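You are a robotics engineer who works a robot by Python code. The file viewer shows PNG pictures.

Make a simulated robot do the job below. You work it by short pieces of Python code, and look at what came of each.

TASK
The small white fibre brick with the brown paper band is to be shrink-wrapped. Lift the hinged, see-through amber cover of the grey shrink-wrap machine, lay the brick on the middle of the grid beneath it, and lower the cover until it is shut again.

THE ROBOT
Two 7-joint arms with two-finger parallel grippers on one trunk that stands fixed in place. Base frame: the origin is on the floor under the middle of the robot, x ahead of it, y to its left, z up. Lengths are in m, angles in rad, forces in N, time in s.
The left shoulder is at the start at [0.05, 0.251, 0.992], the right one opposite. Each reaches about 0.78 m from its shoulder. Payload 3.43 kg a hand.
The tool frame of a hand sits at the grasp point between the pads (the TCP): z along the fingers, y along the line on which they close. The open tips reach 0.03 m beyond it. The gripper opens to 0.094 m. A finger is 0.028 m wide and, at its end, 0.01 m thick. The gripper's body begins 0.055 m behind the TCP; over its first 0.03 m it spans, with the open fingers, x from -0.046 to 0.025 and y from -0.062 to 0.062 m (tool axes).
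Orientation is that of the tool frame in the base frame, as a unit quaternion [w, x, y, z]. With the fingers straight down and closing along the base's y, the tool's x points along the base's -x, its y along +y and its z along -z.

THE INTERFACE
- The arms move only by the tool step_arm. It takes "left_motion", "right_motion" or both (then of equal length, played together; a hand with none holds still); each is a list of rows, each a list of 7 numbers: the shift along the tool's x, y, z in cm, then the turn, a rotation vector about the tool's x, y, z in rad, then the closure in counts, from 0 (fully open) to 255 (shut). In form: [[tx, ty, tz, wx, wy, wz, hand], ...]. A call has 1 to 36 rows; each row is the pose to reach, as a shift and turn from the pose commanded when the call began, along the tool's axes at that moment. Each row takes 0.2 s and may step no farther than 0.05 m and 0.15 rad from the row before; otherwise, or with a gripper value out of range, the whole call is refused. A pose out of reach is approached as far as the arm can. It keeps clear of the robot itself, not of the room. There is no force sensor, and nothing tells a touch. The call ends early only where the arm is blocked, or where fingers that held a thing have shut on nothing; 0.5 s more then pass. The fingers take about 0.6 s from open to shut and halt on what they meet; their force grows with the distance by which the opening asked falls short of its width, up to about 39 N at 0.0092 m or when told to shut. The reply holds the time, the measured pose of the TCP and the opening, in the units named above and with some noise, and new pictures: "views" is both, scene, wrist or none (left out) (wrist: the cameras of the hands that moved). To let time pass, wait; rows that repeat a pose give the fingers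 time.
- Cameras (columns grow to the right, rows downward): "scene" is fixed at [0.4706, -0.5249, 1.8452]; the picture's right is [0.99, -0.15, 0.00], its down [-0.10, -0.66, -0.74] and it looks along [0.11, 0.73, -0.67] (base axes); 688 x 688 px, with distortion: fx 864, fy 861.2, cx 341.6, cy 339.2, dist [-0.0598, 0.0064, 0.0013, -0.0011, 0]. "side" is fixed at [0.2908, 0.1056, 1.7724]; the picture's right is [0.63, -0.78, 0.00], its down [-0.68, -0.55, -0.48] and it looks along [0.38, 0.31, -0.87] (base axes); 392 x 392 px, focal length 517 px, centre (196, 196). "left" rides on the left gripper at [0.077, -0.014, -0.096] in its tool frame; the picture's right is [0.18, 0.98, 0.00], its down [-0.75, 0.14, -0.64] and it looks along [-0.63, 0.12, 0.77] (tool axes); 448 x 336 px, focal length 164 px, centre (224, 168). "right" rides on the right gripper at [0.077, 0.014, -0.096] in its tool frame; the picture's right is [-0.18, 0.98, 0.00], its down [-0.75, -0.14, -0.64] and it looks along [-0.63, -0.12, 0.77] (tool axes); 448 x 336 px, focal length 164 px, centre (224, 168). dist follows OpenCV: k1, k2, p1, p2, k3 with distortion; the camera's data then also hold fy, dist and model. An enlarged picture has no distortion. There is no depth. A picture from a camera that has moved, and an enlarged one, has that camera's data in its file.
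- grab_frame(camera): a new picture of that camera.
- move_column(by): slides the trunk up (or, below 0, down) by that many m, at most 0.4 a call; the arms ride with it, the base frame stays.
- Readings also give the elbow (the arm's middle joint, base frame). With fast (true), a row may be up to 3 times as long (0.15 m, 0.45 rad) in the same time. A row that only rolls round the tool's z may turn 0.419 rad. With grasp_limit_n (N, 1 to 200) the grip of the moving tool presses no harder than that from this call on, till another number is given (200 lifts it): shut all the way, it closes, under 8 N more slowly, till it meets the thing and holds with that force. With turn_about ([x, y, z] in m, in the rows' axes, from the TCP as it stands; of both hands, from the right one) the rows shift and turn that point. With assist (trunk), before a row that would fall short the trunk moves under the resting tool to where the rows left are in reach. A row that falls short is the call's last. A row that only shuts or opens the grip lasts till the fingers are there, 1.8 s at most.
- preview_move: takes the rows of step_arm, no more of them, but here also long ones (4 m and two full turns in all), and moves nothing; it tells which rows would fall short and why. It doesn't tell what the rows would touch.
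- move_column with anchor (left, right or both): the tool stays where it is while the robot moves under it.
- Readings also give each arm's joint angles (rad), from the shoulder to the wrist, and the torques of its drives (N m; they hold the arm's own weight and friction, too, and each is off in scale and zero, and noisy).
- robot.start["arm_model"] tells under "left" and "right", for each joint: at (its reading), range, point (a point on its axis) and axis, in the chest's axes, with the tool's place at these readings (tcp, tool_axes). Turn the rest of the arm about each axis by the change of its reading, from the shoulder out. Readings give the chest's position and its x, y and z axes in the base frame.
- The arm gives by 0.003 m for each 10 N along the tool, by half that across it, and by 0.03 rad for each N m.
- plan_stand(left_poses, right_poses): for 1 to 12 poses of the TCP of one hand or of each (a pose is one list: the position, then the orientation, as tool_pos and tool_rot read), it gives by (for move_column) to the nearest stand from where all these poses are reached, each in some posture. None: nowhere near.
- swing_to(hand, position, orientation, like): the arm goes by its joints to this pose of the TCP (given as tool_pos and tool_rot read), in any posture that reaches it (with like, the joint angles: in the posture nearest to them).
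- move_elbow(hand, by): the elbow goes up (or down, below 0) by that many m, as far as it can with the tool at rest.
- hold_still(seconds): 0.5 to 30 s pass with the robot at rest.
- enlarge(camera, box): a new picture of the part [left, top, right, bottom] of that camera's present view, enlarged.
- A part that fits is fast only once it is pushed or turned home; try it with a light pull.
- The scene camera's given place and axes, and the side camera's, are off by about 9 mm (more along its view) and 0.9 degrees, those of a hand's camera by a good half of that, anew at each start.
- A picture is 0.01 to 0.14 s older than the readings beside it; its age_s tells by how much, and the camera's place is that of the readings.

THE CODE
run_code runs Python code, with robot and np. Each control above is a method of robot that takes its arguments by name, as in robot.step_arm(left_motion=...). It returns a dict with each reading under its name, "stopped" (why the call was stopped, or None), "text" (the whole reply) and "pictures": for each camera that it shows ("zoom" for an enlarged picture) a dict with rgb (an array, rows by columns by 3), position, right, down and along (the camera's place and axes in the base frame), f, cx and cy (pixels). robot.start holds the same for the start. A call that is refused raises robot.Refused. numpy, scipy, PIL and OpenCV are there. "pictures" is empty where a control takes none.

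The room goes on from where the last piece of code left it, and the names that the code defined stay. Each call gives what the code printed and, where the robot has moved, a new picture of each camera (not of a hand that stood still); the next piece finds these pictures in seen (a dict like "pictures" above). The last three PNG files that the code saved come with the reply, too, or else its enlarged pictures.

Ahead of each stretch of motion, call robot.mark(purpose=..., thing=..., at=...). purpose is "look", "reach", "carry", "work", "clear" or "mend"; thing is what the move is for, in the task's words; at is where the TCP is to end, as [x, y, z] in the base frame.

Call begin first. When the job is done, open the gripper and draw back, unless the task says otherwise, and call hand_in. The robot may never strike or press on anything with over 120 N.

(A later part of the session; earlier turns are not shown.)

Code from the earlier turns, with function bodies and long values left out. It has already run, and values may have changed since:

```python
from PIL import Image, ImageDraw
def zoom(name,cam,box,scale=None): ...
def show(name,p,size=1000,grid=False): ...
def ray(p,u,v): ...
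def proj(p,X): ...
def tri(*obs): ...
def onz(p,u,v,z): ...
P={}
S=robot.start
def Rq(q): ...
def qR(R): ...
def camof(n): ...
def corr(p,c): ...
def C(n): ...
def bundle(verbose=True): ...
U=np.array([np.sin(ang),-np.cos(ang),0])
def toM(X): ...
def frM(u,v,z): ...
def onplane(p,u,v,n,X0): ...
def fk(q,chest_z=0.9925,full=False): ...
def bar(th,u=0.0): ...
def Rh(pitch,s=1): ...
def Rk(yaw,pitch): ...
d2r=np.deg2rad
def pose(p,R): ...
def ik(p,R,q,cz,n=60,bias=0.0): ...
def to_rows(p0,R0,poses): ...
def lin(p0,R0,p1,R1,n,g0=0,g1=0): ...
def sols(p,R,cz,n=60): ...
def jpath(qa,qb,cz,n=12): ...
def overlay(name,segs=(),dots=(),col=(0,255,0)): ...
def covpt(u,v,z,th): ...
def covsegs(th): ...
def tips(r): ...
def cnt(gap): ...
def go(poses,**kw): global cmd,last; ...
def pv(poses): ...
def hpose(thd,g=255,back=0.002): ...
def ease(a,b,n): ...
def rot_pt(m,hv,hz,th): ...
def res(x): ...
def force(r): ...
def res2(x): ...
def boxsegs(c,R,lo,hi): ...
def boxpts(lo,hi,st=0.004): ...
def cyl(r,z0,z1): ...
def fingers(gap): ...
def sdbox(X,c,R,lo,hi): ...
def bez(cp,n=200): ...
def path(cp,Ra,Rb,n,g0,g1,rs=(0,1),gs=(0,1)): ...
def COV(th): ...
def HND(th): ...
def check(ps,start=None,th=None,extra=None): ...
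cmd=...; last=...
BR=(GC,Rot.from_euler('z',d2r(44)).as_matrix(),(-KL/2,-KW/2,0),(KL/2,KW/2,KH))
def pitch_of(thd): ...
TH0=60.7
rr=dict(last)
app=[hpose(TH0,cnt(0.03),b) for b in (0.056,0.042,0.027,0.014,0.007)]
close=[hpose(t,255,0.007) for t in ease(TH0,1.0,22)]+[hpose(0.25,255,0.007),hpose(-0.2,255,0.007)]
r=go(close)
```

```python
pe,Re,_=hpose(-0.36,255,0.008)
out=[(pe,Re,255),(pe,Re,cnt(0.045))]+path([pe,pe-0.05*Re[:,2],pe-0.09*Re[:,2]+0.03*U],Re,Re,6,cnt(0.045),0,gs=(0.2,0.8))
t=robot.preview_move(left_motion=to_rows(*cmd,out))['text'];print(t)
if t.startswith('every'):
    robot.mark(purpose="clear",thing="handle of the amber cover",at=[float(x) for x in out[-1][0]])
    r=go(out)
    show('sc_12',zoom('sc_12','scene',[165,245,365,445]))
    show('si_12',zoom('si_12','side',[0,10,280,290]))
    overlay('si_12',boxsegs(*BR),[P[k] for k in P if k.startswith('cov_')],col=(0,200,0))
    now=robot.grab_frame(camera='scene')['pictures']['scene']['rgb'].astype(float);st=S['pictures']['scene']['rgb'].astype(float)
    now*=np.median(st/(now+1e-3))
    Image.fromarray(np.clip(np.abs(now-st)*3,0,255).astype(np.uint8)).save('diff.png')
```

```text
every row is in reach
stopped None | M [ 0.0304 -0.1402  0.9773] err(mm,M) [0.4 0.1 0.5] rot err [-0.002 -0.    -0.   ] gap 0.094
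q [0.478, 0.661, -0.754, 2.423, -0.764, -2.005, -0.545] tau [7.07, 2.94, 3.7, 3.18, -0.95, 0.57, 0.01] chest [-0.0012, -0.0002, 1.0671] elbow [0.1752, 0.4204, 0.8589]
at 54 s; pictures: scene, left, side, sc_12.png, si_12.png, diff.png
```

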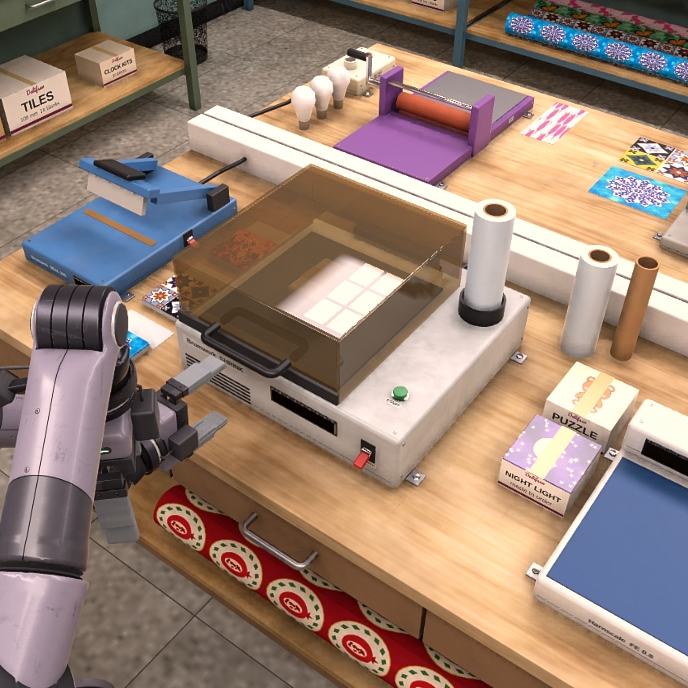

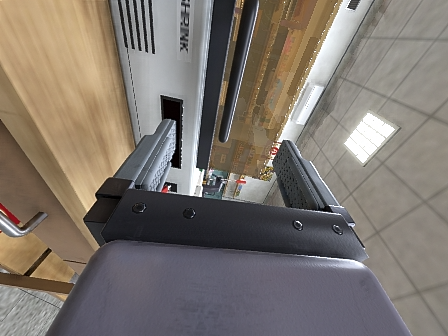

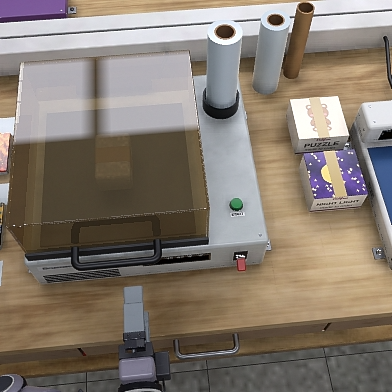

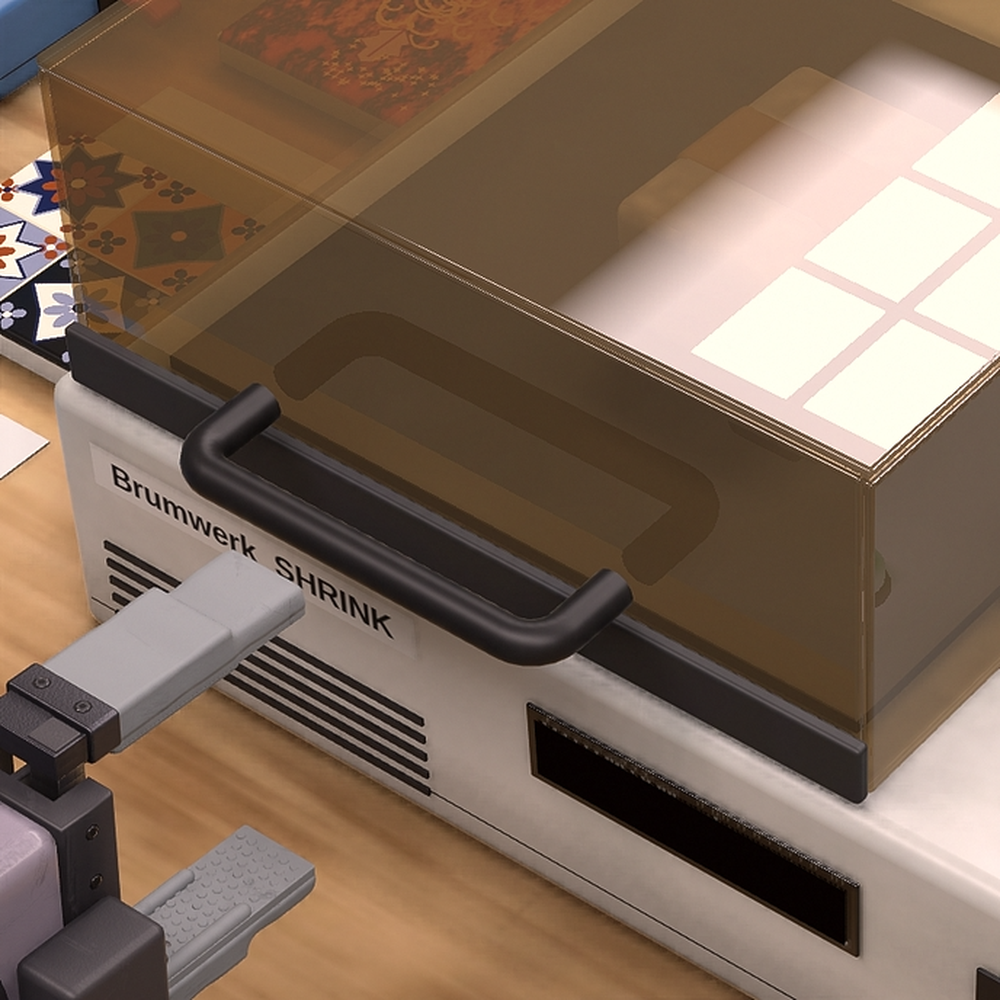

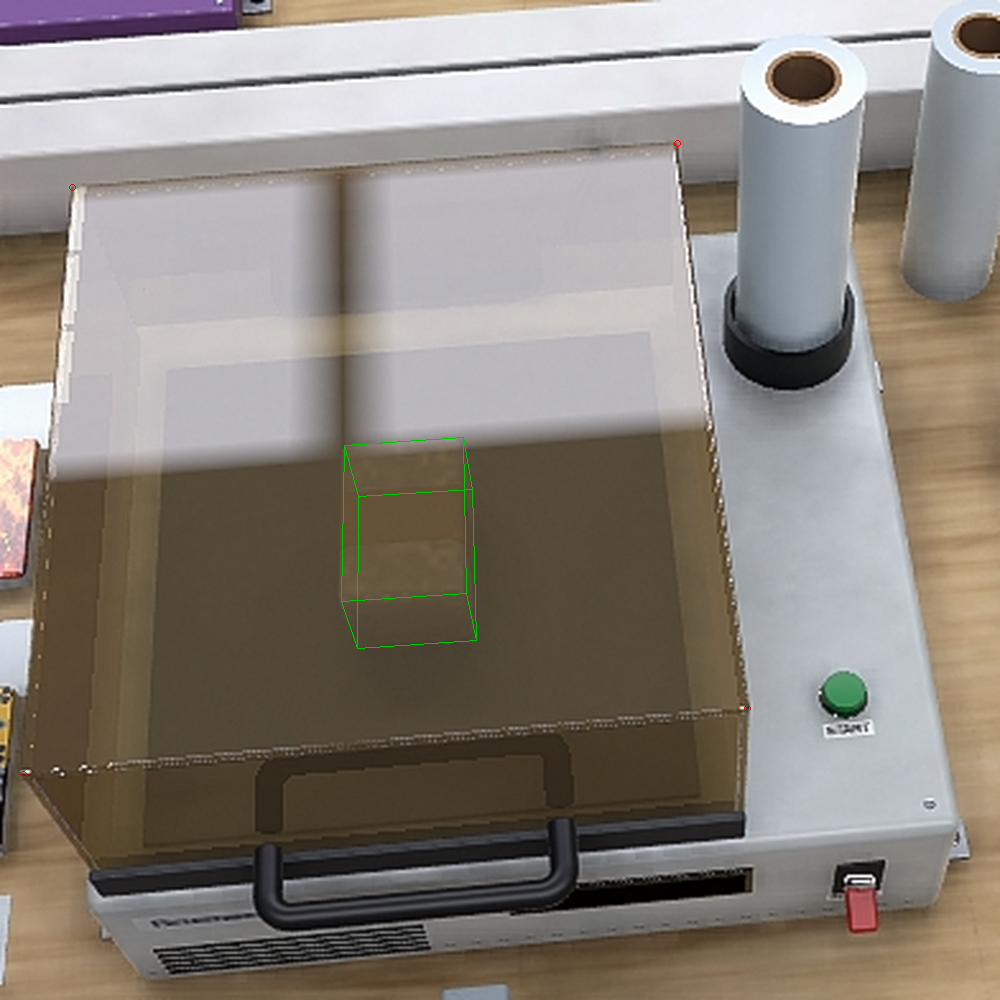

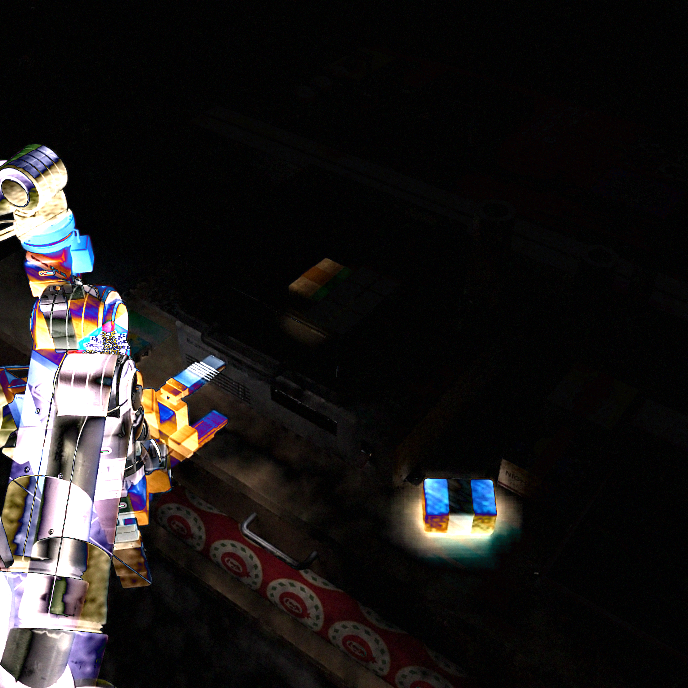

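Request:
hand_in()

```text
Handed in.
```

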